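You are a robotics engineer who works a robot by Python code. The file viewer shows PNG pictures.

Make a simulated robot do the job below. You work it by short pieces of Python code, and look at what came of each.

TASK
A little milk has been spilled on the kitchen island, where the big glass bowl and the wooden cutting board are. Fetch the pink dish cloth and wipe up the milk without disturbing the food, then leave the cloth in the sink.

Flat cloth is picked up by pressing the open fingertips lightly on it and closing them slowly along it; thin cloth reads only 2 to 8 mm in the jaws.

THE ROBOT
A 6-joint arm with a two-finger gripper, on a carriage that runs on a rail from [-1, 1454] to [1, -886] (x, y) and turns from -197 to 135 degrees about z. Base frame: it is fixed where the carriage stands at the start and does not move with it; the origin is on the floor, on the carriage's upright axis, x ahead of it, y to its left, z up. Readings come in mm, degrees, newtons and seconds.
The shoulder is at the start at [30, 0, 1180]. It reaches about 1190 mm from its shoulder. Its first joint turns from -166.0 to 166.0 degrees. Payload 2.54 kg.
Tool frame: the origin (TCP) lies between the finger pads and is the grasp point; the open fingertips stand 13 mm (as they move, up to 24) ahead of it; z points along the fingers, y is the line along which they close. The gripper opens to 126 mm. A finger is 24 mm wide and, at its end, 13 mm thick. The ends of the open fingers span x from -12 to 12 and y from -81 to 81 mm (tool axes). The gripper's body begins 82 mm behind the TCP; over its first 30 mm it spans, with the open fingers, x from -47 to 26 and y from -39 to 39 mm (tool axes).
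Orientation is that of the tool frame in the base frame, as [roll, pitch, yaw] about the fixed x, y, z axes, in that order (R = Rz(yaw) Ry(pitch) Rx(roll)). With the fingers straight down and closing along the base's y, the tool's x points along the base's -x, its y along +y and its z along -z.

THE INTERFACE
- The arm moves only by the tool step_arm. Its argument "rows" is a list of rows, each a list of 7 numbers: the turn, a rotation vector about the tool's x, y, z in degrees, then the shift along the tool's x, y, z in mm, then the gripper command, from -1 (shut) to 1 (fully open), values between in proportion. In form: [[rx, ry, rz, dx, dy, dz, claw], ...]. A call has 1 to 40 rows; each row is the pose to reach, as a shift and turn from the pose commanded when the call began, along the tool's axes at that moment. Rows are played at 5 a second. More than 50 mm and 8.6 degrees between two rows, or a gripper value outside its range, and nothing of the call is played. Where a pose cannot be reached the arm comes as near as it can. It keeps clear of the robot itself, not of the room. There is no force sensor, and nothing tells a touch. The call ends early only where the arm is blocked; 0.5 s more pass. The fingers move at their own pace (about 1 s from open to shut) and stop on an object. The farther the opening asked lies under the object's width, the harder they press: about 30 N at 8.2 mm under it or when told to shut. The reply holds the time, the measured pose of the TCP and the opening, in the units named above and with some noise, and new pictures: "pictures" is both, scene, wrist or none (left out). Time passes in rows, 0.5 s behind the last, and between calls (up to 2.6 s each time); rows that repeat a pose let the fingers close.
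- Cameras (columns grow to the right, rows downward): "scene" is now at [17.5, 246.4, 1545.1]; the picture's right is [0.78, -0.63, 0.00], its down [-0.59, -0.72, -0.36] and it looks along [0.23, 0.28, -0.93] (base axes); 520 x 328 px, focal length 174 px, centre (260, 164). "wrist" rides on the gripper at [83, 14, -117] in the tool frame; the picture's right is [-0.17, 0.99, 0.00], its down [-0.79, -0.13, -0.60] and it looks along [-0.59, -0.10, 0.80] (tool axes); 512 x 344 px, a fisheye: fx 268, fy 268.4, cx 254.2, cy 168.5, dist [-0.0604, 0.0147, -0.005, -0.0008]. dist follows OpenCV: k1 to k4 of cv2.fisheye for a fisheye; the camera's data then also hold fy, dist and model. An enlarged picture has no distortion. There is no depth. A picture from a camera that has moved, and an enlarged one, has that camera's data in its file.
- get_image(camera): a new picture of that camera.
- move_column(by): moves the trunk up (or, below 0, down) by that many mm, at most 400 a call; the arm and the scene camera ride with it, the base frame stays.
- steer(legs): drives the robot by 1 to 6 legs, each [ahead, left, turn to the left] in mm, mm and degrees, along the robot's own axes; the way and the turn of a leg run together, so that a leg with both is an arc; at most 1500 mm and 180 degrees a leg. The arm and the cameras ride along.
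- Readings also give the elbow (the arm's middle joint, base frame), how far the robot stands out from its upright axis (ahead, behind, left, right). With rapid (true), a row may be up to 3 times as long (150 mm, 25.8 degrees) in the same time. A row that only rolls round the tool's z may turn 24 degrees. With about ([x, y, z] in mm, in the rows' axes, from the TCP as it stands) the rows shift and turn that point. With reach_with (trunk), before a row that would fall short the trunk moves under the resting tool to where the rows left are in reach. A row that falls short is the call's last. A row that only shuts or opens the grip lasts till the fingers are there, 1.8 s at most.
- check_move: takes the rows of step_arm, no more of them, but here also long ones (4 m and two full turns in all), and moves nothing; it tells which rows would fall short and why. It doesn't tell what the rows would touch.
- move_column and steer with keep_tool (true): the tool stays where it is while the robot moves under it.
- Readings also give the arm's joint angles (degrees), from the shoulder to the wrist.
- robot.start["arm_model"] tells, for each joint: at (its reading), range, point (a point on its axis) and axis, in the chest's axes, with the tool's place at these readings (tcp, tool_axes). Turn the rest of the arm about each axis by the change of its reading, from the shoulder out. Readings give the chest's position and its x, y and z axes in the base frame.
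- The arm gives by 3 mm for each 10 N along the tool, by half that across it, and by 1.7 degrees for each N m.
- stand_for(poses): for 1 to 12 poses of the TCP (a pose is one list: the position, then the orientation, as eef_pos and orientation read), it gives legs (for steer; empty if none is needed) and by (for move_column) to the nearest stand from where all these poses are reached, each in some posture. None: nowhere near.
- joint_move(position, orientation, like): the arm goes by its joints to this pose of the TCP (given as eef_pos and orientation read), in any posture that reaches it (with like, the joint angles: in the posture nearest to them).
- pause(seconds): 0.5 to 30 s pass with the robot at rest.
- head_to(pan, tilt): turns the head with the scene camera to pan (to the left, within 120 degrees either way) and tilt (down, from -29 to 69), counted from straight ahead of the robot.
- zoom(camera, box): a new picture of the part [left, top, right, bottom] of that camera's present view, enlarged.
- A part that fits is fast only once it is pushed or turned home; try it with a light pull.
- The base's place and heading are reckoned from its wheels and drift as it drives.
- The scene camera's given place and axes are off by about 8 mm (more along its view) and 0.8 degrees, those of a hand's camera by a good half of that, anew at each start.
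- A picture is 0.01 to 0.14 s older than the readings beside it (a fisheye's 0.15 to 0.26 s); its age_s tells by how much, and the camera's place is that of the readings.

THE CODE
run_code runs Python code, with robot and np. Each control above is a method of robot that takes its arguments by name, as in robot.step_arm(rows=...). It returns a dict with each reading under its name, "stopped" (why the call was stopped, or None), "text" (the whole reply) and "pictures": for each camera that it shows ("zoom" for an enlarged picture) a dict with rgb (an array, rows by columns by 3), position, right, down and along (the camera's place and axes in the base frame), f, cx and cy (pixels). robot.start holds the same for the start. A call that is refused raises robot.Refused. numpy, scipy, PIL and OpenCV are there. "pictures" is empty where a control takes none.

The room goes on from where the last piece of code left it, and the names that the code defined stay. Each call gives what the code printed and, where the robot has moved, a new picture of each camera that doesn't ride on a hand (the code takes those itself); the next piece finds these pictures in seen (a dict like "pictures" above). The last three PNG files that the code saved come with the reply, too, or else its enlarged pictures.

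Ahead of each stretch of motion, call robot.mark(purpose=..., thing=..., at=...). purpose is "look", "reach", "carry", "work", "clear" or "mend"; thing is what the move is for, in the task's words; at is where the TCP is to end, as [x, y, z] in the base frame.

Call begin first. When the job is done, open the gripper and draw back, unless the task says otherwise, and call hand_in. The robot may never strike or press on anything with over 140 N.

Request:
begin()

```text
The code runs in /workdir/runs/start0.
time: 0.0
eef_pos: [433.4, 353.5, 1144.5]
orientation: [-179.9, 0.1, 180.0]
gripper_width: 124.8
joint angles: [-41.2, 12.7, 0.0, 124.8, 0.0, 90.0, 41.2]
elbow: [105.7, 67.3, 1615.0]
trunk travel left (down, up): [-400.0, 90.0]
robot x, y, heading: [1.0, 0.2, 0.1]
stands out: [488.0, 238.0, 1685.0, 1116.0]
chest position: [1.3, -0.6, 1180.8]
chest axes: [[1.0, 0.0, 0.0], [0.0, 1.0, 0.0], [0.0, 0.0, 1.0]]
head pan, tilt: [51.0, 68.8]
at 0 s; pictures: scene
```

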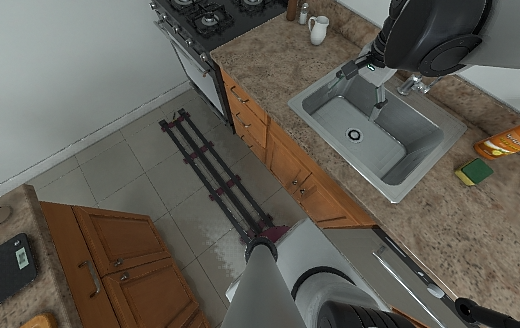

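```python
import json
for k,v in robot.start.items():
    if k!='pictures': print(k, v)
from PIL import Image
def save(p,name,s=2):
    im=Image.fromarray(p['rgb']); im=im.resize((im.width*s,im.height*s),Image.LANCZOS); im.save(name)
p=robot.start['pictures']['scene']
print({k:v for k,v in p.items() if k!='rgb'})
save(p,'s0.png',3)
w=robot.get_image(camera='wrist')
print(w['text'])
save(w['pictures']['wrist'],'w0.png',2)
print({k:v for k,v in w['pictures']['wrist'].items() if k!='rgb'})
```

```text
stopped None
text time: 0.0
eef_pos: [433.4, 353.5, 1144.5]
orientation: [-179.9, 0.1, 180.0]
gripper_width: 124.8
joint angles: [-41.2, 12.7, 0.0, 124.8, 0.0, 90.0, 41.2]
elbow: [105.7, 67.3, 1615.0]
trunk travel left (down, up): [-400.0, 90.0]
robot x, y, heading: [1.0, 0.2, 0.1]
stands out: [488.0, 238.0, 1685.0, 1116.0]
chest position: [1.3, -0.6, 1180.8]
chest axes: [[1.0, 0.0, 0.0], [0.0, 1.0, 0.0], [0.0, 0.0, 1.0]]
head pan, tilt: [51.0, 68.8]
time 0.0
eef_pos [433.4, 353.5, 1144.5]
orientation [-179.9, 0.1, 180.0]
gripper_width 124.8
joint angles [-41.2, 12.7, 0.0, 124.8, 0.0, 90.0, 41.2]
elbow [105.7, 67.3, 1615.0]
trunk travel left (down, up) [-400.0, 90.0]
robot x, y, heading [1.0, 0.2, 0.1]
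stands out [488.0, 238.0, 1685.0, 1116.0]
chest position [1.3, -0.6, 1180.8]
chest axes [[1.0, 0.0, 0.0], [0.0, 1.0, 0.0], [0.0, 0.0, 1.0]]
head pan, tilt [51.0, 68.8]
arm_model {'at': [-41.16, 12.66, 0.0, 124.83, 0.0, 90.0, 41.16], 'range': [[-164.0, 164.0], [-52.0, 84.0], [0.0, 0.0], [28.0, 167.0], [-164.0, 164.0], [-115.0, 115.0], [-172.0, 172.0]], 'point': [[30.0, 0.0, -178.0], [30.0, 0.0, 0.0], [52.1, 19.4, 130.9], [103.8, 64.5, 436.3], [358.9, 287.5, 200.5], [434.2, 353.3, 200.5], [434.2, 353.3, 135.5]], 'axis': [[0.0, 0.0, -1.0], [0.0, 0.0, 0.0], [0.0, 0.0, 0.0], [0.0, 0.0, 0.0], [0.7529, 0.6581, 0.0], [-0.6581, 0.7529, -0.0001], [0.0001, 0.0, -1.0]], 'slides': [False, False, False, False, False, False, False], 'tcp': [434.2, 353.3, -35.2], 'tool_axes': [[-1.0, 0.0001, -0.0001], [0.0001, 1.0, 0.0], [0.0001, 0.0, -1.0]]}
{'position': array([  17.5,  246.4, 1545.1]), 'right': array([ 0.7775, -0.6289,  0.    ]), 'down': array([-0.5862, -0.7246, -0.3624]), 'along': array([ 0.2279,  0.2817, -0.932 ]), 'f': 174.3, 'cx': 260.0, 'cy': 164.0, 'age_s': 0.045}
taken
{'position': array([ 350.2,  366.8, 1261.1]), 'right': array([ 1.672e-01,  9.860e-01, -3.000e-04]), 'down': array([ 0.7896, -0.1336,  0.5989]), 'along': array([ 0.5904, -0.1003, -0.8008]), 'f': 268.0, 'cx': 254.2, 'cy': 168.5, 'fy': 268.4, 'dist': array([-0.0604,  0.0147, -0.005 , -0.0008]), 'model': 'fisheye', 'age_s': 0.254}
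at 0 s; pictures: s0.png, w0.png
```

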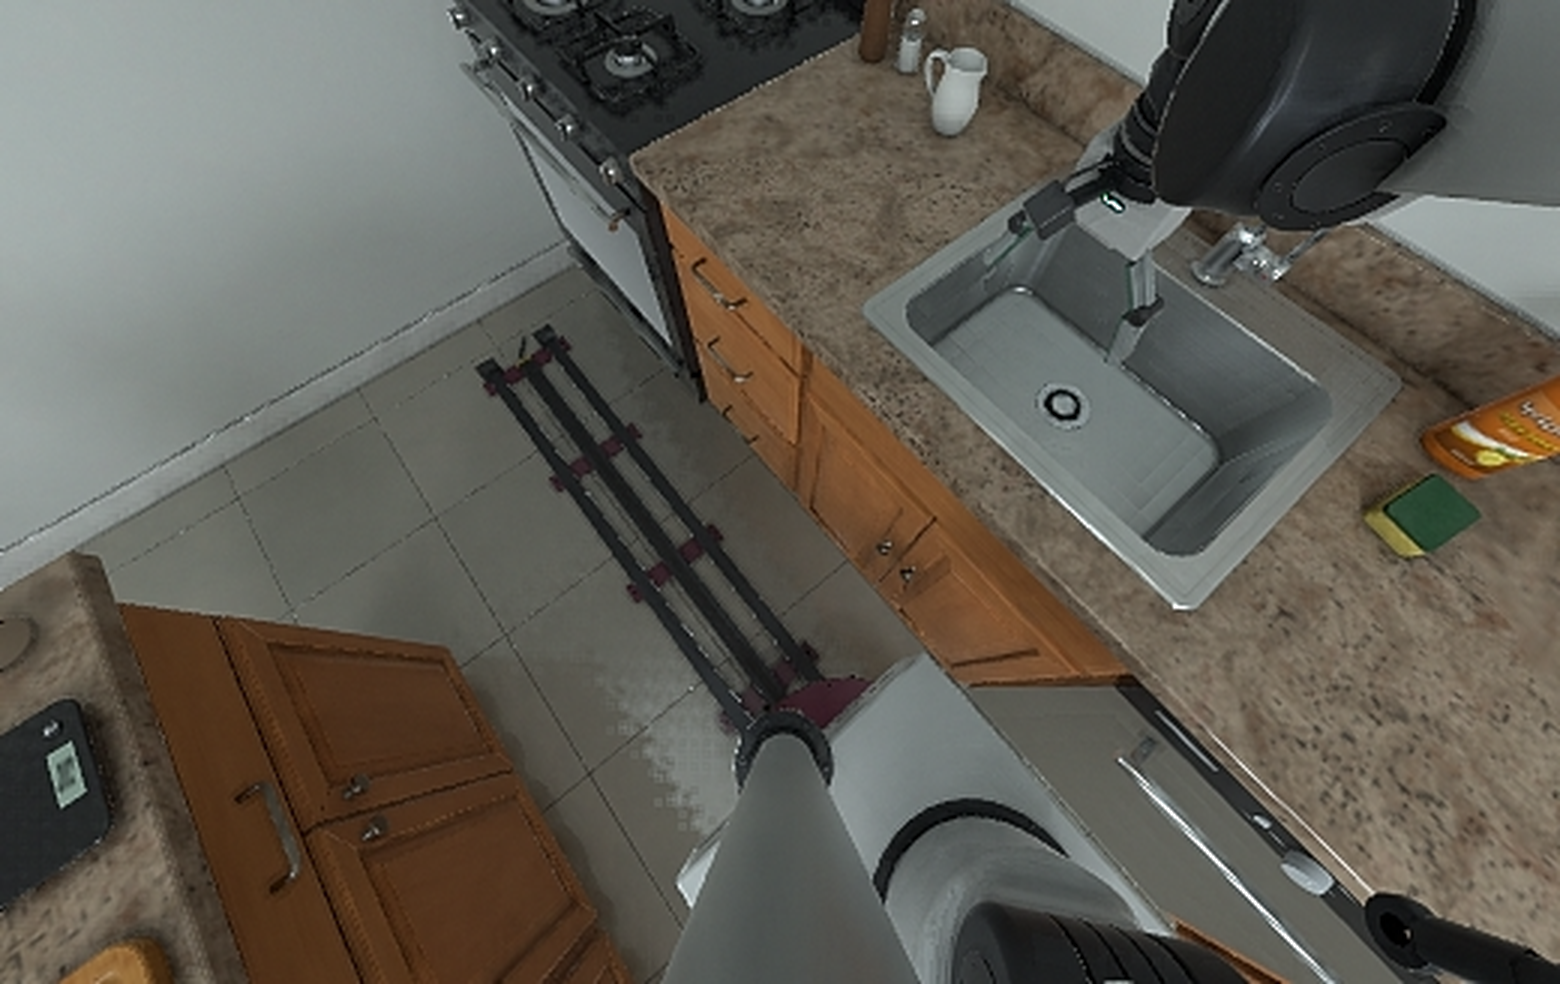

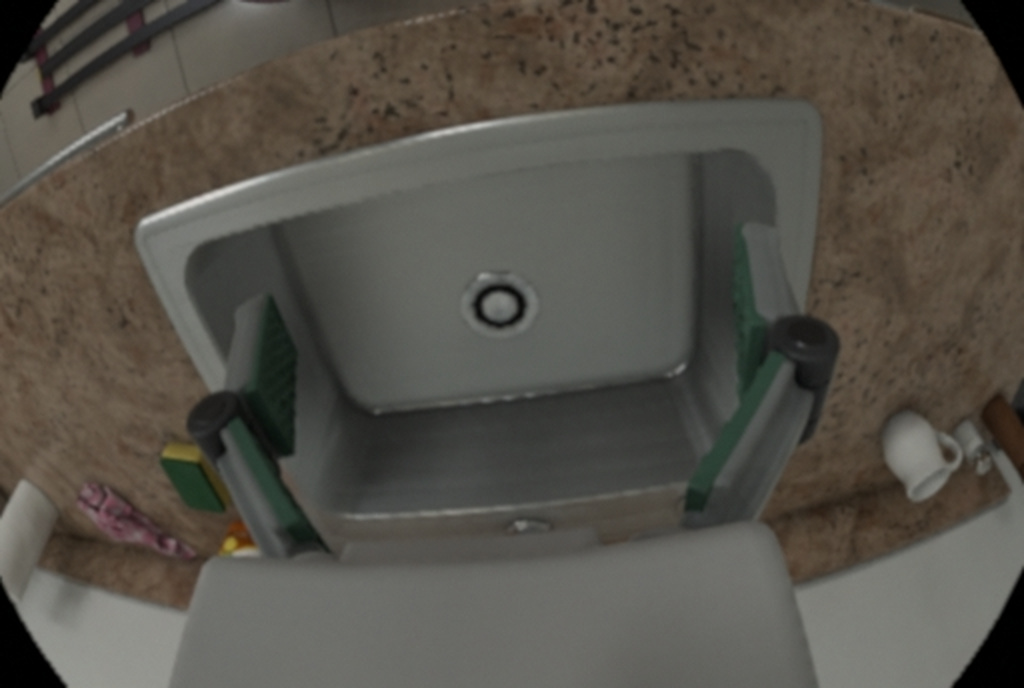

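```python
robot.mark(purpose="look",thing="pink dish cloth",at=[433,353,1144])
r=robot.head_to(pan=-40,tilt=45)
print(r['text'])
p1=r['pictures']['scene']; print({k:v for k,v in p1.items() if k!='rgb'})
save(p1,'s1.png',3)
```

```text
time: 1.5
eef_pos: [433.5, 353.5, 1144.5]
orientation: [-179.9, 0.1, 180.0]
gripper_width: 124.8
joint angles: [-41.2, 12.7, 0.0, 124.8, 0.0, 90.0, 41.2]
elbow: [105.7, 67.3, 1615.0]
trunk travel left (down, up): [-400.0, 90.0]
robot x, y, heading: [1.0, 0.2, 0.1]
stands out: [488.0, 238.0, 1685.0, 1116.0]
chest position: [1.3, -0.6, 1180.8]
chest axes: [[1.0, 0.0, 0.0], [0.0, 1.0, 0.0], [0.0, 0.0, 1.0]]
head pan, tilt: [8.0, 57.6]
cut short: leg 1
{'position': array([  54.1,  210.5, 1558.1]), 'right': array([ 0.1398, -0.9902,  0.    ]), 'down': array([-0.8365, -0.1181, -0.5352]), 'along': array([ 0.5299,  0.0748, -0.8448]), 'f': 174.3, 'cx': 260.0, 'cy': 164.0, 'age_s': 0.044}
at 2 s; pictures: scene, s1.png
```

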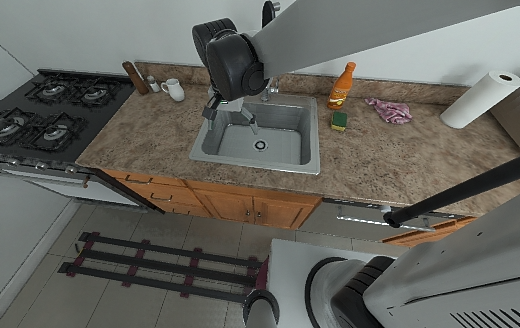

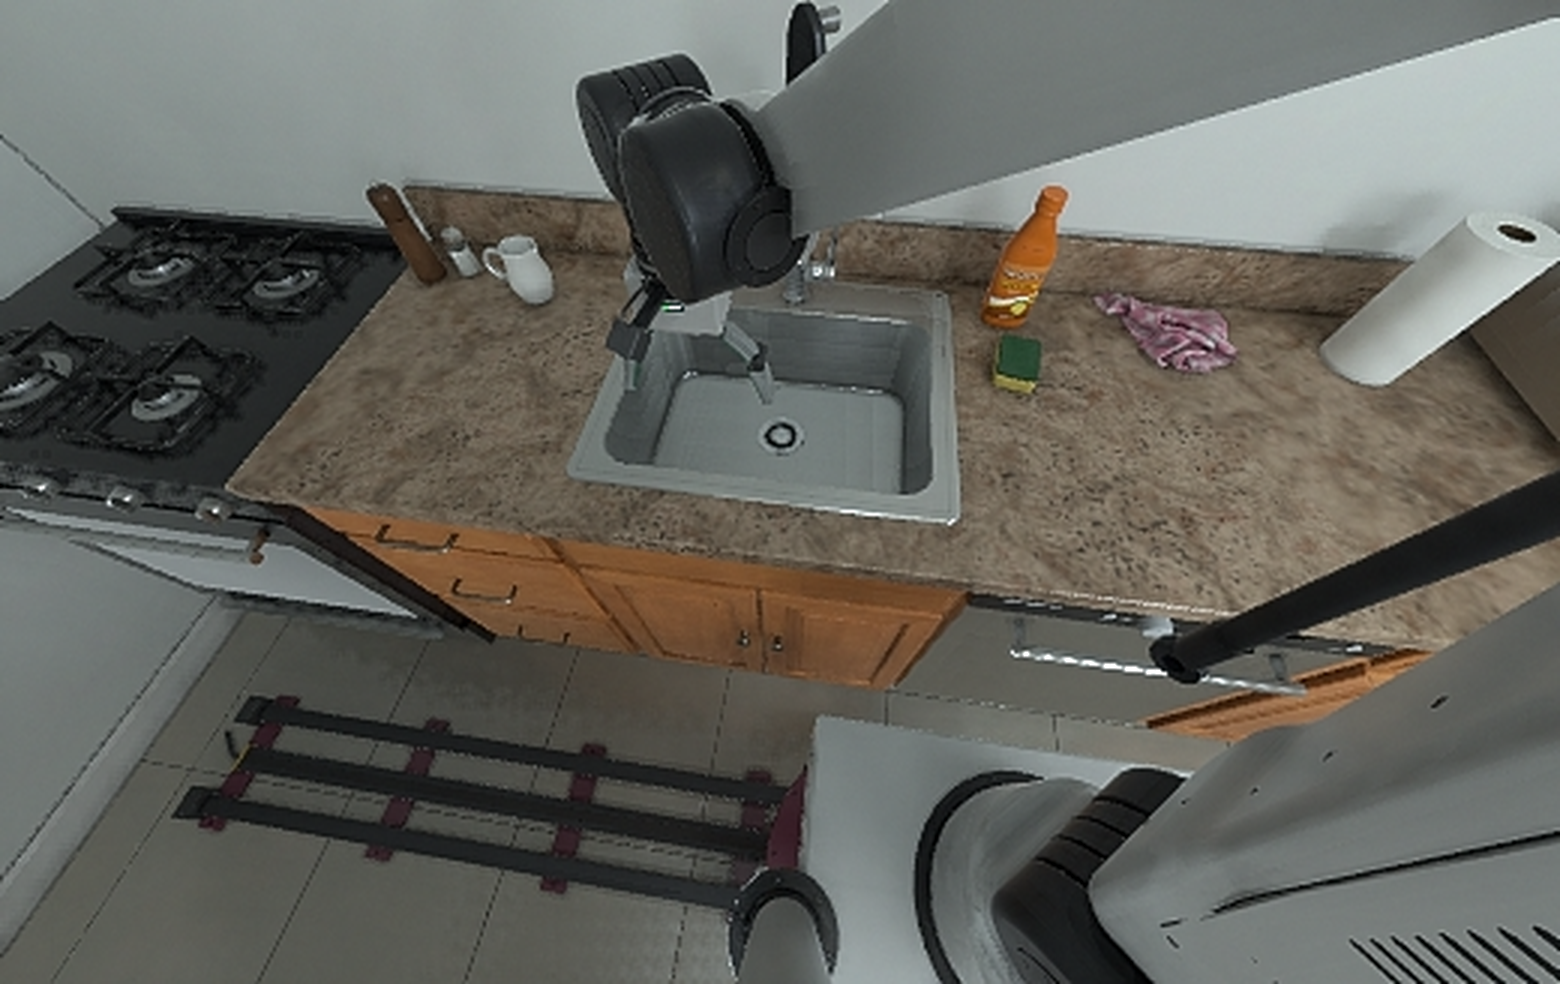

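```python
import cv2
from scipy.spatial.transform import Rotation as Rot
def ray(p,u,v):
    if p.get('model')=='fisheye':
        K=np.array([[p['f'],0,p['cx']],[0,p['fy'],p['cy']],[0,0,1]])
        x,y=cv2.fisheye.undistortPoints(np.array([[[u,v]]],float),K,np.array(p['dist'],float))[0,0]
    else:
        x=(u-p['cx'])/p['f']; y=(v-p['cy'])/p.get('fy',p['f'])
    d=np.array(p['along'])+x*np.array(p['right'])+y*np.array(p['down'])
    return np.array(p['position'],float), d/np.linalg.norm(d)
def onz(p,u,v,z):
    o,d=ray(p,u,v); return o+d*(z-o[2])/d[2]
def tri(*obs):
    A=np.zeros((3,3));b=np.zeros(3);rs=[]
    for p,u,v in obs:
        o,d=ray(p,u,v);M=np.eye(3)-np.outer(d,d);A+=M;b+=M@o;rs.append((o,M))
    X=np.linalg.solve(A,b)
    return X.round(1),[round(float(np.linalg.norm(M@(X-o))),1) for o,M in rs]
def proj(p,X):
    d=np.array(X,float)-np.array(p['position']); c=np.array([d@p['right'],d@p['down'],d@p['along']])
    if p.get('model')=='fisheye':
        r_=np.hypot(c[0],c[1]);th=np.arctan2(r_,c[2]);k=p['dist'];td=th*(1+k[0]*th**2+k[1]*th**4+k[2]*th**6+k[3]*th**8)
        return np.array([p['cx']+p['f']*td*c[0]/r_,p['cy']+p['fy']*td*c[1]/r_])
    return np.array([p['cx']+p['f']*c[0]/c[2],p['cy']+p.get('fy',p['f'])*c[1]/c[2]])
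p0=robot.start['pictures']['scene']; w0=w['pictures']['wrist']
print('corner near right',tri((p0,1183/3,609/3),(p1,955/3,523/3),(w0,138/2,225/2)))
print('corner near left',tri((p0,864/3,308/3),(p1,568/3,474/3),(w0,815/2,103/2)))
print('drain',tri((p0,1062/3,405/3),(p1,780/3,436/3),(w0,500/2,304/2)))
z=robot.zoom(camera='scene',box=[345,80,425,135]); zc=z['pictures']['zoom']; print({k:v for k,v in zc.items() if k!='rgb'},zc['rgb'].shape)
save(zc,'z1.png',2)
z=robot.zoom(camera='wrist',box=[20,220,120,300]); zw=z['pictures']['zoom']; print({k:v for k,v in zw.items() if k!='rgb'},zw['rgb'].shape)
save(zw,'z2.png',2)
```

```text
corner near right (array([441.2,  20.9, 914.6]), [7.7, 3.8, 8.6])
corner near left (array([426.4, 563.4, 949.6]), [5.6, 2.6, 5.6])
drain (array([667.4, 301.1, 777.6]), [4.5, 4.0, 6.0])
{'position': array([  54.1,  210.5, 1558.1]), 'right': array([ 0.1398, -0.9902,  0.    ]), 'down': array([-0.8365, -0.1181, -0.5352]), 'along': array([ 0.5299,  0.0748, -0.8448]), 'f': 1039.2, 'cx': -485.5, 'cy': 500.9, 'age_s': 0.044} (328, 520, 3)
{'position': array([ 350.2,  366.8, 1261.1]), 'right': array([ 1.672e-01,  9.860e-01, -3.000e-04]), 'down': array([ 0.7896, -0.1336,  0.5989]), 'along': array([ 0.5904, -0.1004, -0.8008]), 'f': 510.3, 'cx': 800.8, 'cy': -24.0, 'age_s': 0.253} (512, 512, 3)
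at 2 s; pictures: z1.png, z2.png
```

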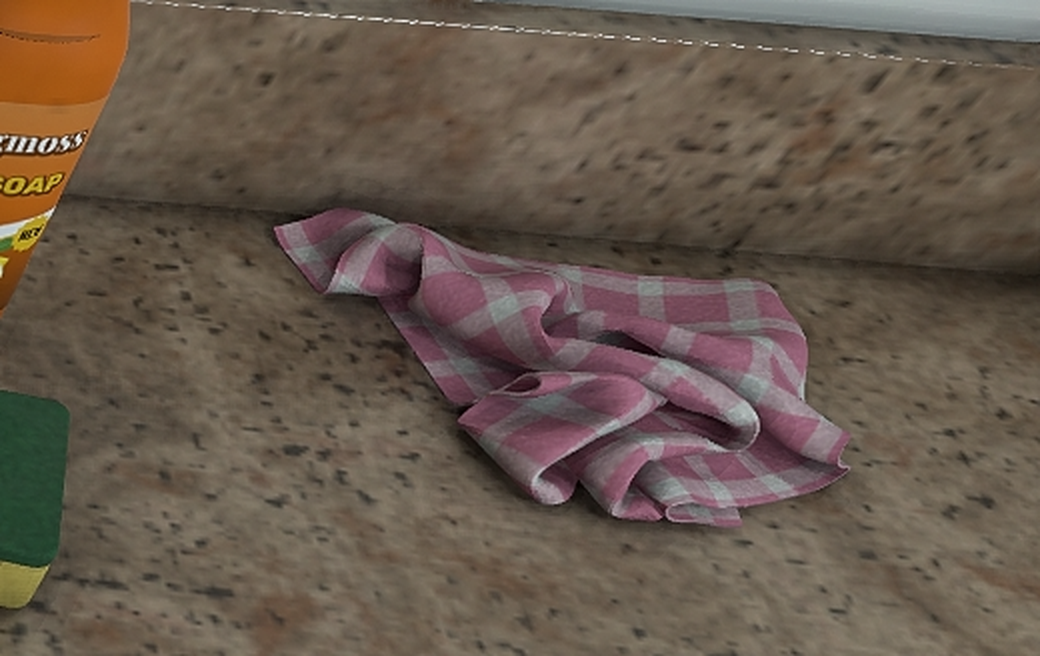

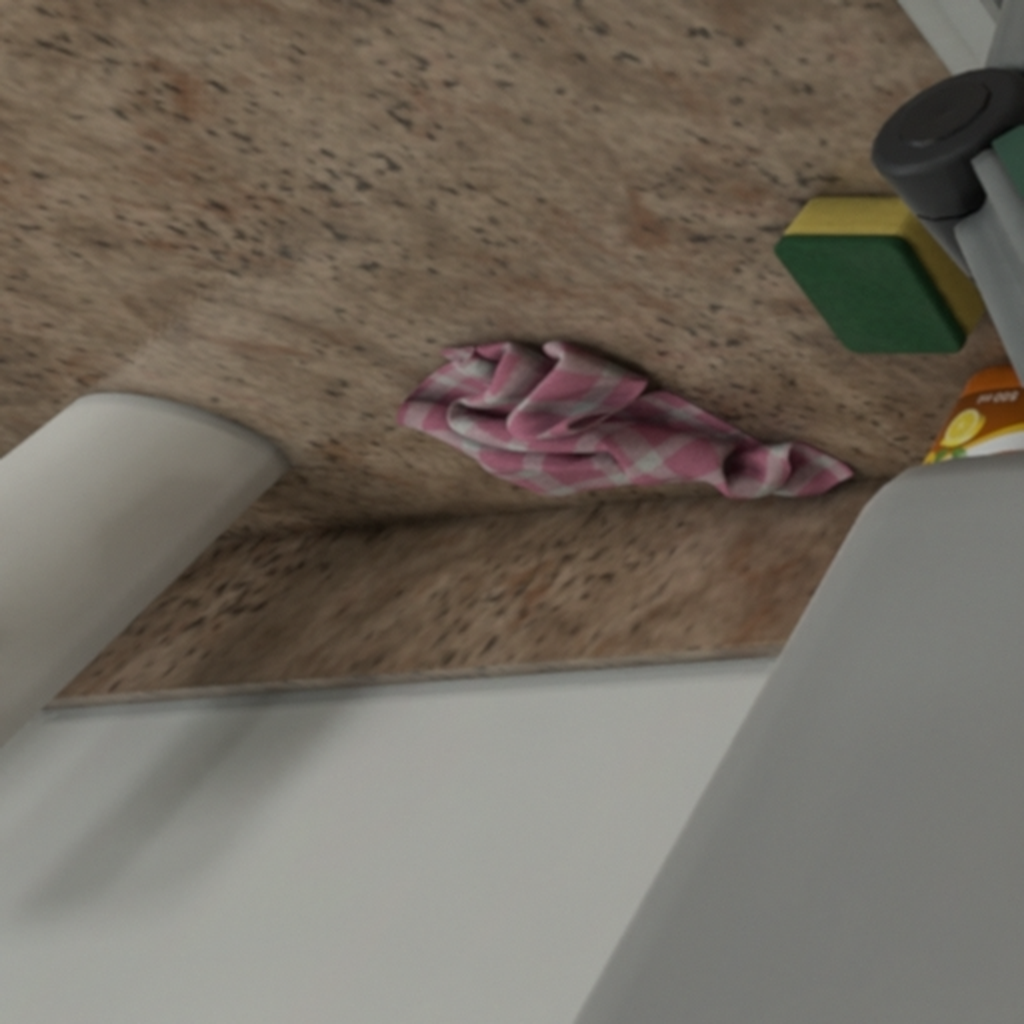

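```python
print('left tip',tri((zc,275/2,228/2),(zw,853/2,472/2)))
print('right tip',tri((zc,850/2,468/2),(zw,400/2,415/2)))
print('fold',tri((zc,552/2,497/2),(zw,553/2,347/2)))
print('fold corner',tri((zc,460/2,420/2),(zw,647/2,382/2)))
print('loop',tri((zc,757/2,425/2),(zw,450/2,415/2)))
print('cross',tri((zc,500/2,312/2),(zw,647/2,465/2)))
print('far right',tri((zc,770/2,283/2),(zw,545/2,497/2)))
for z_ in (900,920,940):
    print(z_)
    for n,(u,v) in dict(ltip=(275,228),rtip=(850,468),near=(620,520),farr=(770,283),splash1=(100,198),splash2=(1000,270),center=(610,380)).items():
        print('  ',n,onz(zc,u/2,v/2,z_).round())
    for n,(u,v) in dict(soap=(1005,318),sponge=(1015,385),towel=(1360,365),edge=(960,590),edge2=(1400,640),cornerL=(228,488)).items():
        print('  ',n,onz(p1,u/3,v/3,z_).round())
    for n,(u,v) in dict(islcorner=(78,553),isledge=(220,980),scale=(60,770)).items():
        print('  ',n,onz(p0,u/3,v/3,z_).round())
print('floor', onz(p0,445/3,645/3,100).round())
```

```text
left tip (array([ 965.8, -260. ,  916.1]), [4.9, 4.9])
right tip (array([ 825.9, -468.6,  927.5]), [0.8, 0.8])
fold (array([ 795.6, -344.3,  917.4]), [4.8, 4.8])
fold corner (array([ 838.8, -315.6,  917.9]), [5.0, 5.0])
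loop (array([ 825.7, -422.3,  938.1]), [6.5, 6.5])
cross (array([ 881.5, -327. ,  945.3]), [3.1, 3.1])
far right (array([ 941.6, -469. ,  927.3]), [4.5, 4.5])
900
   ltip [ 997. -274.  900.]
   rtip [ 861. -499.  900.]
   near [ 813. -388.  900.]
   farr [ 988. -502.  900.]
   splash1 [1009. -192.  900.]
   splash2 [1014. -614.  900.]
   center [ 906. -408.  900.]
   soap [911. -97. 900.]
   sponge [738. -99. 900.]
   towel [ 872. -705.  900.]
   edge [347.  10. 900.]
   edge2 [ 357. -538.  900.]
   cornerL [ 358. 1088.  900.]
   islcorner [-568.  936.  900.]
   isledge [-567.  388.  900.]
   scale [-645.  684.  900.]
920
   ltip [ 969. -259.  920.]
   rtip [ 836. -477.  920.]
   near [ 790. -370.  920.]
   farr [ 960. -480.  920.]
   splash1 [ 980. -179.  920.]
   splash2 [ 984. -589.  920.]
   center [ 880. -389.  920.]
   soap [885. -88. 920.]
   sponge [717. -90. 920.]
   towel [ 847. -678.  920.]
   edge [339.  16. 920.]
   edge2 [ 348. -515.  920.]
   cornerL [ 349. 1061.  920.]
   islcorner [-550.  915.  920.]
   isledge [-549.  384.  920.]
   scale [-624.  670.  920.]
940
   ltip [ 940. -244.  940.]
   rtip [ 812. -456.  940.]
   near [ 767. -352.  940.]
   farr [ 931. -458.  940.]
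   splash1 [ 951. -167.  940.]
   splash2 [ 955. -564.  940.]
   center [ 854. -370.  940.]
   soap [859. -79. 940.]
   sponge [696. -80. 940.]
   towel [ 822. -650.  940.]
   edge [330.  22. 940.]
   edge2 [ 339. -492.  940.]
   cornerL [ 340. 1035.  940.]
   islcorner [-532.  893.  940.]
   isledge [-531.  379.  940.]
   scale [-604.  657.  940.]
floor [-597.  904.  100.]
at 2 s; pictures: none, as the robot has not moved
```

```python
print(robot.stand_for(poses=[[865,-375,930,180,0,180],[800,-375,1100,180,0,180]])['text'])
def Rm(o): return Rot.from_euler('xyz',o,degrees=True)
def down(yaw): return Rm([180,0,yaw])
S={}
def sync(r):
    S['p']=np.array(r['eef_pos'],float); S['R']=Rm(r['orientation'])
def rows_from(poses):
    out=[]
    for P,R_,g in poses:
        d=S['R'].inv().apply(np.array(P,float)-S['p']); rv=(S['R'].inv()*R_).as_rotvec(degrees=True)
        out.append([*map(float,rv),*map(float,d),float(g)])
    return out
sync(r)
print(robot.check_move(rows=rows_from([([865,-375,930],down(180),1)]))['text'])
```

```text
legs: [[0.3, -299.0, 0.0]]
by: 0.0
every row is in reach
at 2 s; pictures: scene
```

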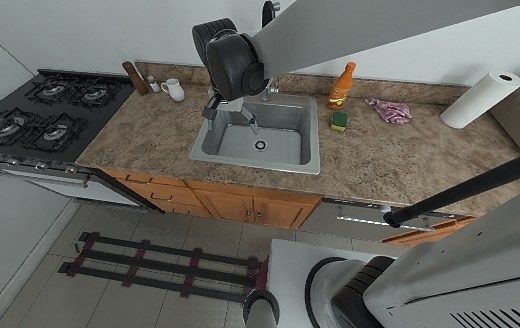

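```python
robot.mark(purpose="reach",thing="pink dish cloth",at=[865,-375,935])
r=robot.steer(legs=[[0,-375,0]])
print(r['text']); sync(r)
p2=r['pictures']['scene']; print({k:v for k,v in p2.items() if k!='rgb'})
save(p2,'s2.png',3)
w2=robot.get_image(camera='wrist')['pictures']['wrist']; save(w2,'w2.png',2)
```

```text
time: 4.1
eef_pos: [436.0, -21.2, 1143.9]
orientation: [-179.9, 0.1, 179.9]
gripper_width: 124.8
joint angles: [-41.2, 12.7, 0.0, 124.8, 0.0, 90.0, 41.2]
elbow: [104.3, -309.0, 1616.1]
trunk travel left (down, up): [-400.0, 90.0]
robot x, y, heading: [1.8, -372.1, -0.2]
stands out: [487.0, 238.0, 2058.0, 743.0]
chest position: [-0.2, -372.7, 1179.6]
chest axes: [[1.0, -0.0014, 0.0002], [0.0014, 1.0, 0.0], [-0.0002, 0.0, 1.0]]
head pan, tilt: [8.0, 57.6]
{'position': array([  54.9, -162.9, 1558.2]), 'right': array([ 1.383e-01, -9.904e-01,  1.000e-04]), 'down': array([-0.8365, -0.1168, -0.5354]), 'along': array([ 0.5303,  0.074 , -0.8446]), 'f': 174.3, 'cx': 260.0, 'cy': 164.0, 'age_s': 0.04}
at 4 s; pictures: scene, s2.png, w2.png
```

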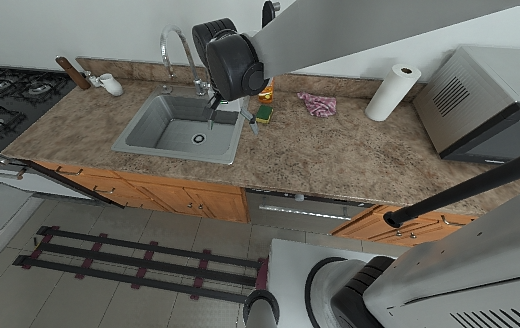

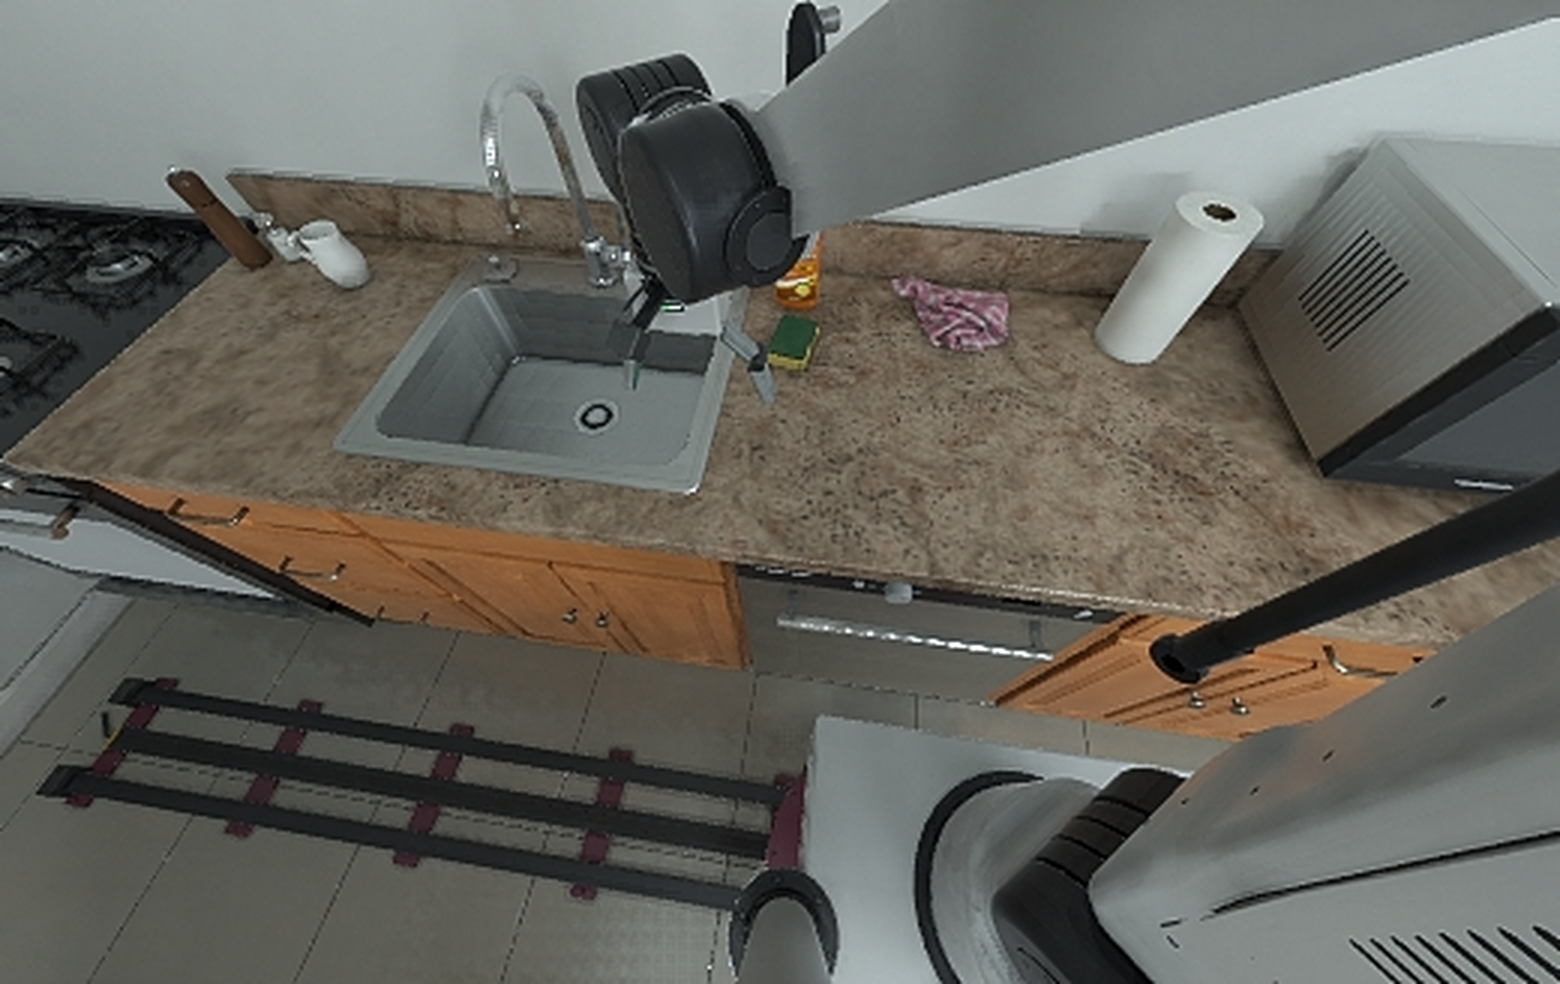

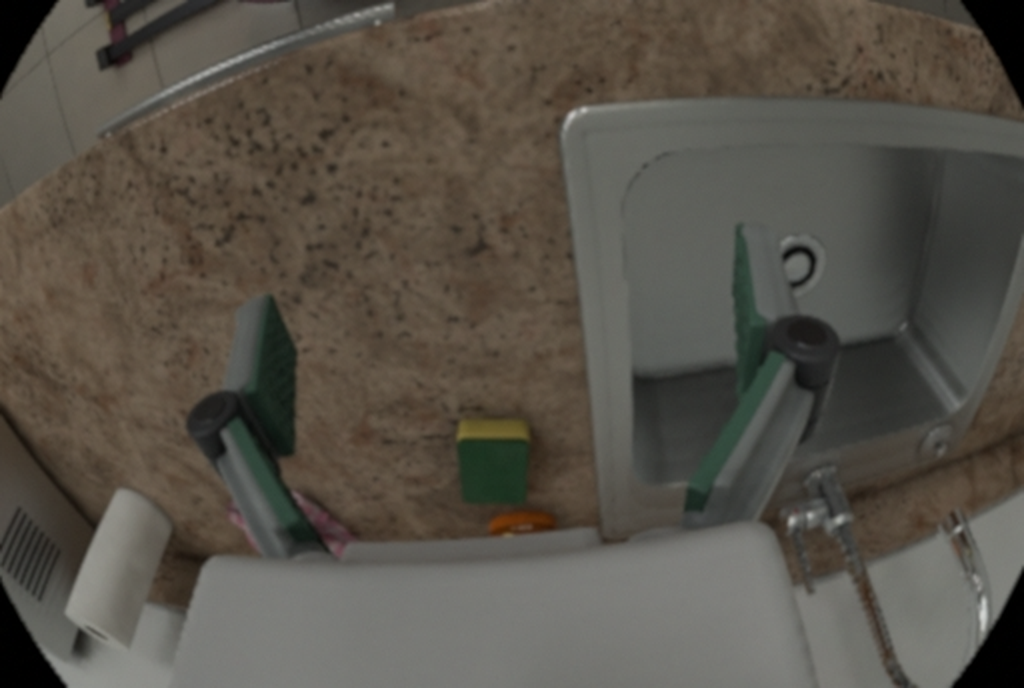

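```python
def projN(p,X):
    d=X-np.array(p['position']); c0=d@np.array(p['right']); c1=d@np.array(p['down']); c2=d@np.array(p['along'])
    if p.get('model')=='fisheye':
        r_=np.hypot(c0,c1)+1e-9;th=np.arctan2(r_,c2);k=p['dist'];td=th*(1+k[0]*th**2+k[1]*th**4+k[2]*th**6+k[3]*th**8)
        return p['cx']+p['f']*td*c0/r_,p['cy']+p['fy']*td*c1/r_
    c2=np.where(c2>1,c2,1e-3)
    return p['cx']+p['f']*c0/c2,p['cy']+p.get('fy',p['f'])*c1/c2
def ortho(p,x0,x1,y0,y1,z,res=1.0):
    # picture: up = +x, left = +y
    xs=np.arange(x1,x0,-res); ys=np.arange(y1,y0,-res)
    X=np.stack(np.broadcast_arrays(xs[:,None],ys[None,:],np.float64(z)),-1)
    u,v=projN(p,X)
    return cv2.remap(p['rgb'],u.astype(np.float32),v.astype(np.float32),cv2.INTER_CUBIC)
def hp(im,s=8):
    g=cv2.cvtColor(im,cv2.COLOR_RGB2GRAY).astype(np.float32); return cv2.GaussianBlur(g,(0,0),1.2)-cv2.GaussianBlur(g,(0,0),s)
def sweep(a,b,box,zs,m=15):
    out=[]
    for z_ in zs:
        A=hp(ortho(a,*box,z_));B=hp(ortho(b,*box,z_))
        c=cv2.matchTemplate(A,B[m:-m,m:-m],cv2.TM_CCOEFF_NORMED); _,mx,_,loc=cv2.minMaxLoc(c)
        out.append((z_,round(mx,2),loc[1]-m,loc[0]-m))
    return out
zc2=robot.zoom(camera='scene',box=[280,80,360,130])['pictures']['zoom']; save(zc2,'z1.png',2)
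print('wrist',sweep(w0,w2,(380,600,-250,0),range(900,945,5)))
print('scene',sweep(p1,p2,(380,700,-450,-130),range(900,945,5)))
print('zoom',sweep(zc,zc2,(760,960,-300,-200),range(900,945,5)))
print('drain',tri((p1,780/3,436/3),(p2,597/3,416/3)),tri((w0,250,152),(w2,797/2,264/2)))
print('sink corner',tri((p1,955/3,523/3),(p2,694/3,492/3)),tri((w0,138/2,225/2),(w2,568/2,110/2)))
Image.fromarray(np.hstack([ortho(zc,740,1020,-540,-220,920,0.5),ortho(zc2,740,1020,-540,-220,920,0.5)])).save('o.png')
```

```text
wrist [(900, 0.86, 0, 9), (905, 0.86, 0, 3), (910, 0.85, 0, -2), (915, 0.82, 0, -7), (920, 0.81, 0, -13), (925, 0.63, 0, -15), (930, 0.09, 0, -15), (935, 0.06, -13, -8), (940, 0.06, -12, -15)]
scene [(900, 0.86, -1, 14), (905, 0.86, -1, 11), (910, 0.86, -1, 8), (915, 0.86, -1, 5), (920, 0.86, -1, 2), (925, 0.86, -1, -1), (930, 0.86, -1, -4), (935, 0.86, -1, -7), (940, 0.86, 0, -10)]
zoom [(900, 0.99, -1, 14), (905, 0.98, -1, 11), (910, 0.95, -1, 8), (915, 0.87, -1, 5), (920, 0.82, -1, 3), (925, 0.77, -1, 0), (930, 0.74, -1, -3), (935, 0.73, -1, -6), (940, 0.74, -1, -8)]
drain (array([694. , 300.8, 745.4]), [0.4, 0.4]) (array([683.2, 300.1, 741.3]), [1.3, 1.3])
sink corner (array([440.7,  17.3, 915.7]), [0.3, 0.3]) (array([435.2,  19.2, 903.4]), [1.7, 1.7])
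at 4 s; pictures: z1.png, o.png
```

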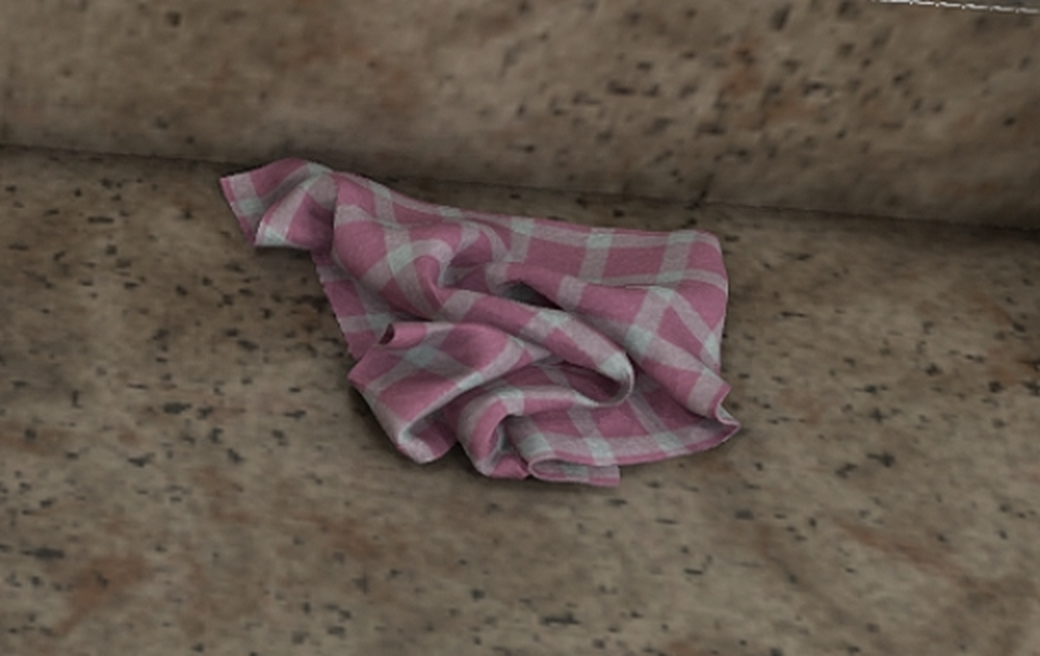

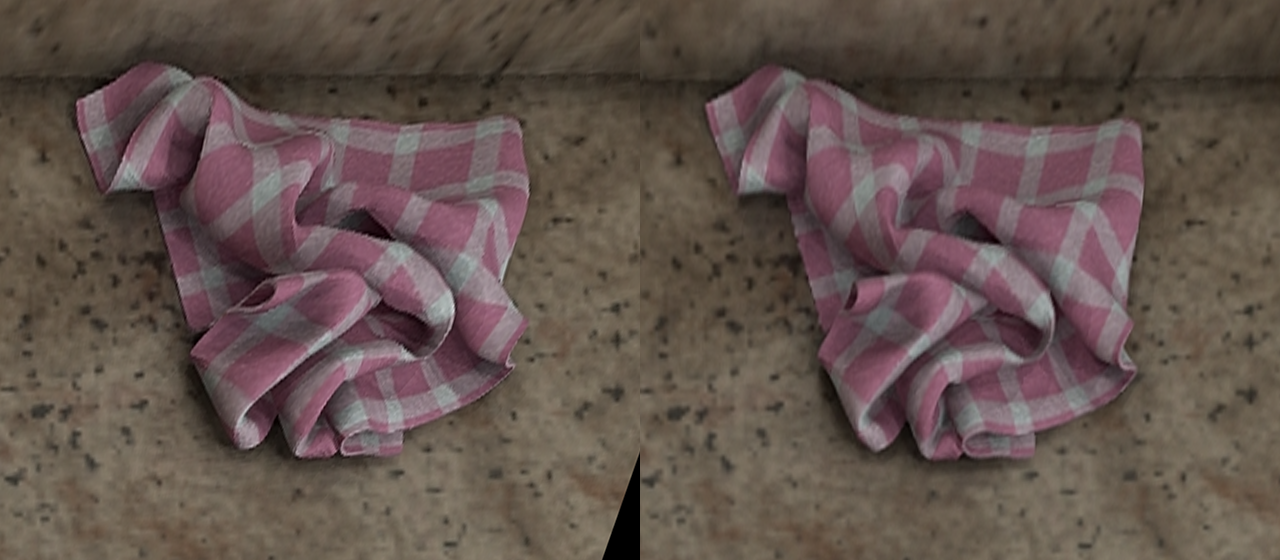

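```python
from scipy.spatial.transform import Slerp
from scipy.interpolate import PchipInterpolator
def plan(way,step=42,rstep=7.5,g0=None,ease=True):
    # way: list of (P,R,g); smooth path from the commanded pose
    Ps=[S['p']]+[np.array(a[0],float) for a in way]; Rs=[S['R']]+[a[1] for a in way]; gs=[S.get('g',1) if g0 is None else g0]+[a[2] for a in way]
    L=[0]
    for i in range(1,len(Ps)):
        L.append(L[-1]+max(np.linalg.norm(Ps[i]-Ps[i-1])/step,np.degrees((Rs[i-1].inv()*Rs[i]).magnitude())/rstep,1e-3))
    L=np.array(L); fp=PchipInterpolator(L,np.array(Ps)); fr=Slerp(L,Rot.concatenate(Rs))
    n=max(1,int(np.ceil(L[-1]))+(1 if ease else 0))
    while True:
        wts=np.ones(n)
        if ease and n>=3: wts[0]=wts[-1]=0.5
        s=np.minimum(np.cumsum(wts)/wts.sum()*L[-1],L[-1])
        poses=[(fp(t),fr(t),float(np.interp(t,L,gs))) for t in s]
        pp=np.array([S['p']]+[a[0] for a in poses])
        if np.linalg.norm(np.diff(pp,axis=0),axis=1).max()<49: return poses
        n+=1
def play(poses,pictures=None,**kw):
    a=dict(rows=rows_from(poses),**kw)
    if pictures: a['pictures']=pictures
    r=robot.step_arm(**a)
    if r['stopped']: sync(r); print('STOPPED',r['stopped'])
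    else: S['p']=np.array(poses[-1][0],float); S['R']=poses[-1][1]
    S['g']=poses[-1][2]
    print('cmd',np.round(poses[-1][0],1),'got',r['eef_pos'],r['orientation'],'grip',r['gripper_width'],'t',r['time'],'joints',r['joint angles'])
    return r
S['g']=1
robot.mark(purpose="reach",thing="pink dish cloth",at=[865,-378,935])
r=play(plan([([800,-350,1050],down(180),1)]),pictures='both')
print(r['text'])
w3=r['pictures']['wrist']; p3=r['pictures']['scene']; save(w3,'w3.png',2)
```

```text
cmd [ 800. -350. 1050.] got [799.0, -348.8, 1049.7] [-179.9, 0.0, 179.9] grip 124.8 t 7.3 joints [-1.9, 44.7, 0.0, 120.9, 0.0, 90.1, 1.9]
time: 7.3
eef_pos: [799.0, -348.8, 1049.7]
orientation: [-179.9, 0.0, 179.9]
gripper_width: 124.8
joint angles: [-1.9, 44.7, 0.0, 120.9, 0.0, 90.1, 1.9]
elbow: [347.1, -365.1, 1494.0]
joints allow a turn about the tool's z of: [170.0, -170.0]
trunk travel left (down, up): [-400.0, 90.0]
robot x, y, heading: [1.8, -372.6, -0.2]
stands out: [845.0, 238.0, 2059.0, 742.0]
chest position: [0.0, -373.2, 1179.6]
chest axes: [[1.0, -0.0014, 0.0001], [0.0014, 1.0, 0.0], [-0.0001, 0.0, 1.0]]
head pan, tilt: [8.0, 57.6]
at 7 s; pictures: scene, w3.png
```

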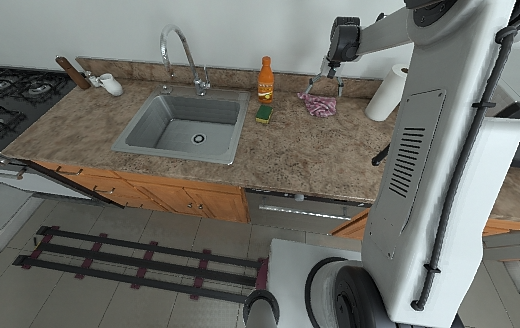

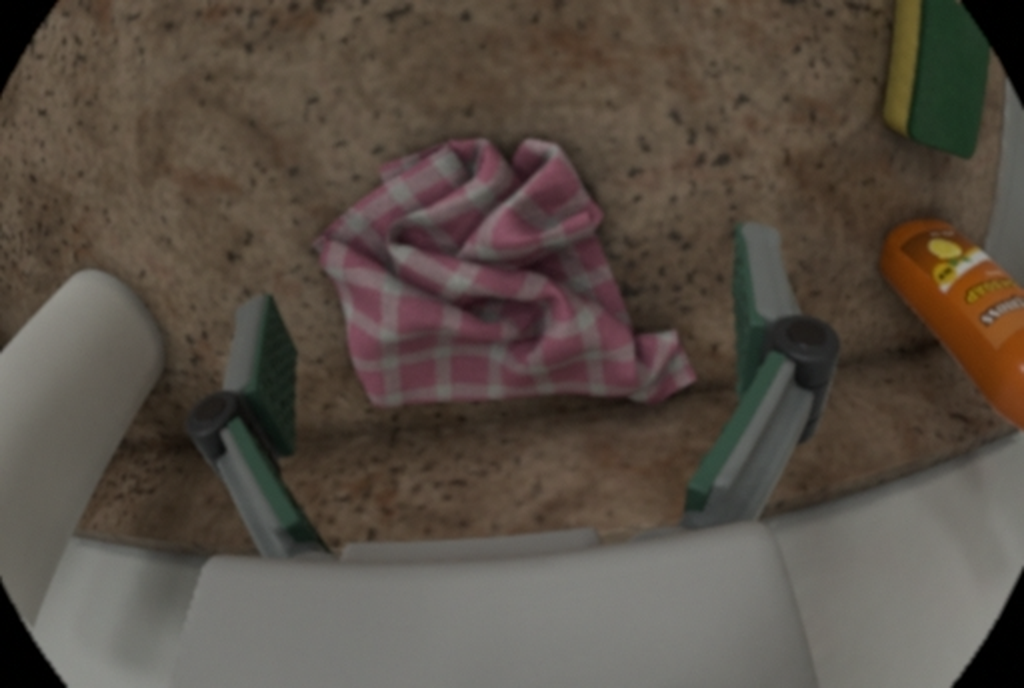

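```python
w3=robot.get_image(camera='wrist')['pictures']['wrist']
print(sweep(w2,w3,(670,780,-420,-160),range(900,925,3)))
print(sweep(p2,w3,(670,780,-480,-180),range(900,925,3)))
zw3=robot.zoom(camera='wrist',box=[140,30,370,230])['pictures']['zoom']
A=ortho(zc2,740,1020,-540,-220,920,0.5);B=ortho(zw3,740,1020,-540,-220,920,0.5)
for im in (A,B):
    for x in range(750,1020,50):
        cv2.putText(im,str(x),(0,int((1020-x)*2)),0,0.45,(255,255,0)); cv2.line(im,(0,int((1020-x)*2)),(15,int((1020-x)*2)),(255,255,0))
    for y in range(-500,-220,50):
        cv2.putText(im,str(y),(int((-220-y)*2),550),0,0.45,(255,255,0)); cv2.line(im,(int((-220-y)*2),530),(int((-220-y)*2),560),(255,255,0))
Image.fromarray(np.hstack([A,B])).save('o.png')
zg=robot.zoom(camera='scene',box=[285,50,365,125])['pictures']['zoom']
im=zg['rgb'].copy()
for s_ in (-1,1):
    u,v=proj(zg,S['p']+S['R'].apply([0,s_*69,13])); cv2.circle(im,(int(u),int(v)),3,(255,255,0),-1)
Image.fromarray(im).resize((im.shape[1]*2,im.shape[0]*2)).save('z1.png')
for s_ in (-1,1): print(proj(w3,S['p']+S['R'].apply([12,s_*63,13]))*2,proj(w3,S['p']+S['R'].apply([-12,s_*63,13]))*2)
```

```text
[(900, 0.08, 6, -6), (903, 0.08, 9, -9), (906, 0.09, 12, -12), (909, 0.09, 15, -15), (912, 0.08, -11, -7), (915, 0.08, -8, -11), (918, 0.09, -5, -14), (921, 0.08, -2, -15), (924, 0.08, 4, 9)]
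[(900, 0.07, -15, 13), (903, 0.07, -12, 12), (906, 0.07, -9, 11), (909, 0.15, -15, 2), (912, 0.19, -15, 3), (915, 0.17, -12, 2), (918, 0.15, -9, 2), (921, 0.14, -5, 2), (924, 0.13, -2, 3)]
[299.24394784 308.20116844] [325.93193068 367.96069565]
[719.10725057 246.76529879] [715.61795073 315.32289952]
at 7 s; pictures: o.png, z1.png
```

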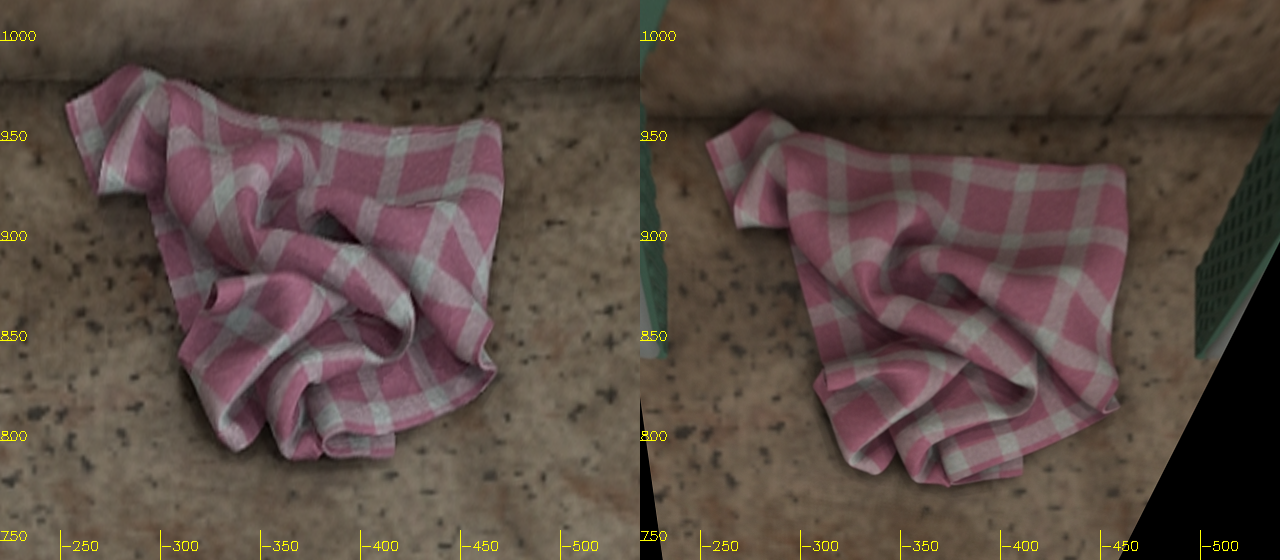

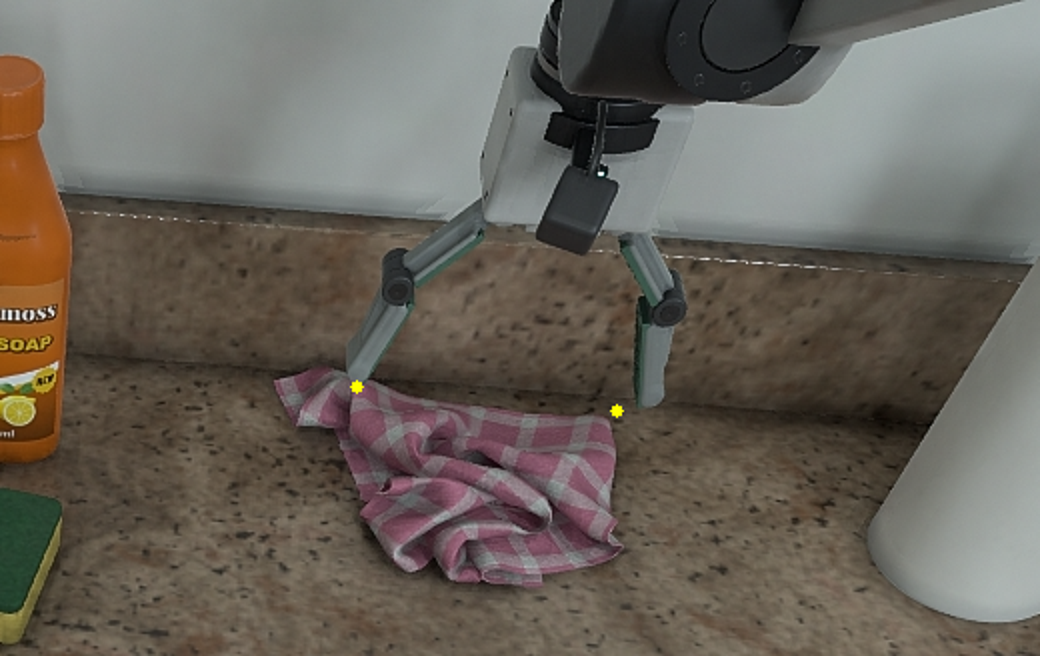

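```python
box=(330,1000,-750,100)
Image.fromarray(np.hstack([ortho(w2,*box,910),ortho(w3,*box,910)])).save('o.png')
Image.fromarray(np.hstack([ortho(w0,*box,910),ortho(p2,*box,920)])).save('o2.png')
print({k:v for k,v in w3.items() if k!='rgb'})
print({k:v for k,v in w2.items() if k!='rgb'})
```

```text
{'position': array([ 715.1, -335.7, 1166.1]), 'right': array([1.665e-01, 9.860e-01, 4.000e-04]), 'down': array([ 0.7919, -0.134 ,  0.5957]), 'along': array([ 0.5875, -0.0989, -0.8032]), 'f': 268.0, 'cx': 254.2, 'cy': 168.5, 'fy': 268.4, 'dist': array([-0.0604,  0.0147, -0.005 , -0.0008]), 'model': 'fisheye', 'age_s': 0.261}
{'position': array([ 351.5,   -7.8, 1262.2]), 'right': array([1.661e-01, 9.861e-01, 1.000e-04]), 'down': array([ 0.7915, -0.1334,  0.5965]), 'along': array([ 0.5882, -0.099 , -0.8026]), 'f': 268.0, 'cx': 254.2, 'cy': 168.5, 'fy': 268.4, 'dist': array([-0.0604,  0.0147, -0.005 , -0.0008]), 'model': 'fisheye', 'age_s': 0.249}
at 7 s; pictures: o.png, o2.png
```

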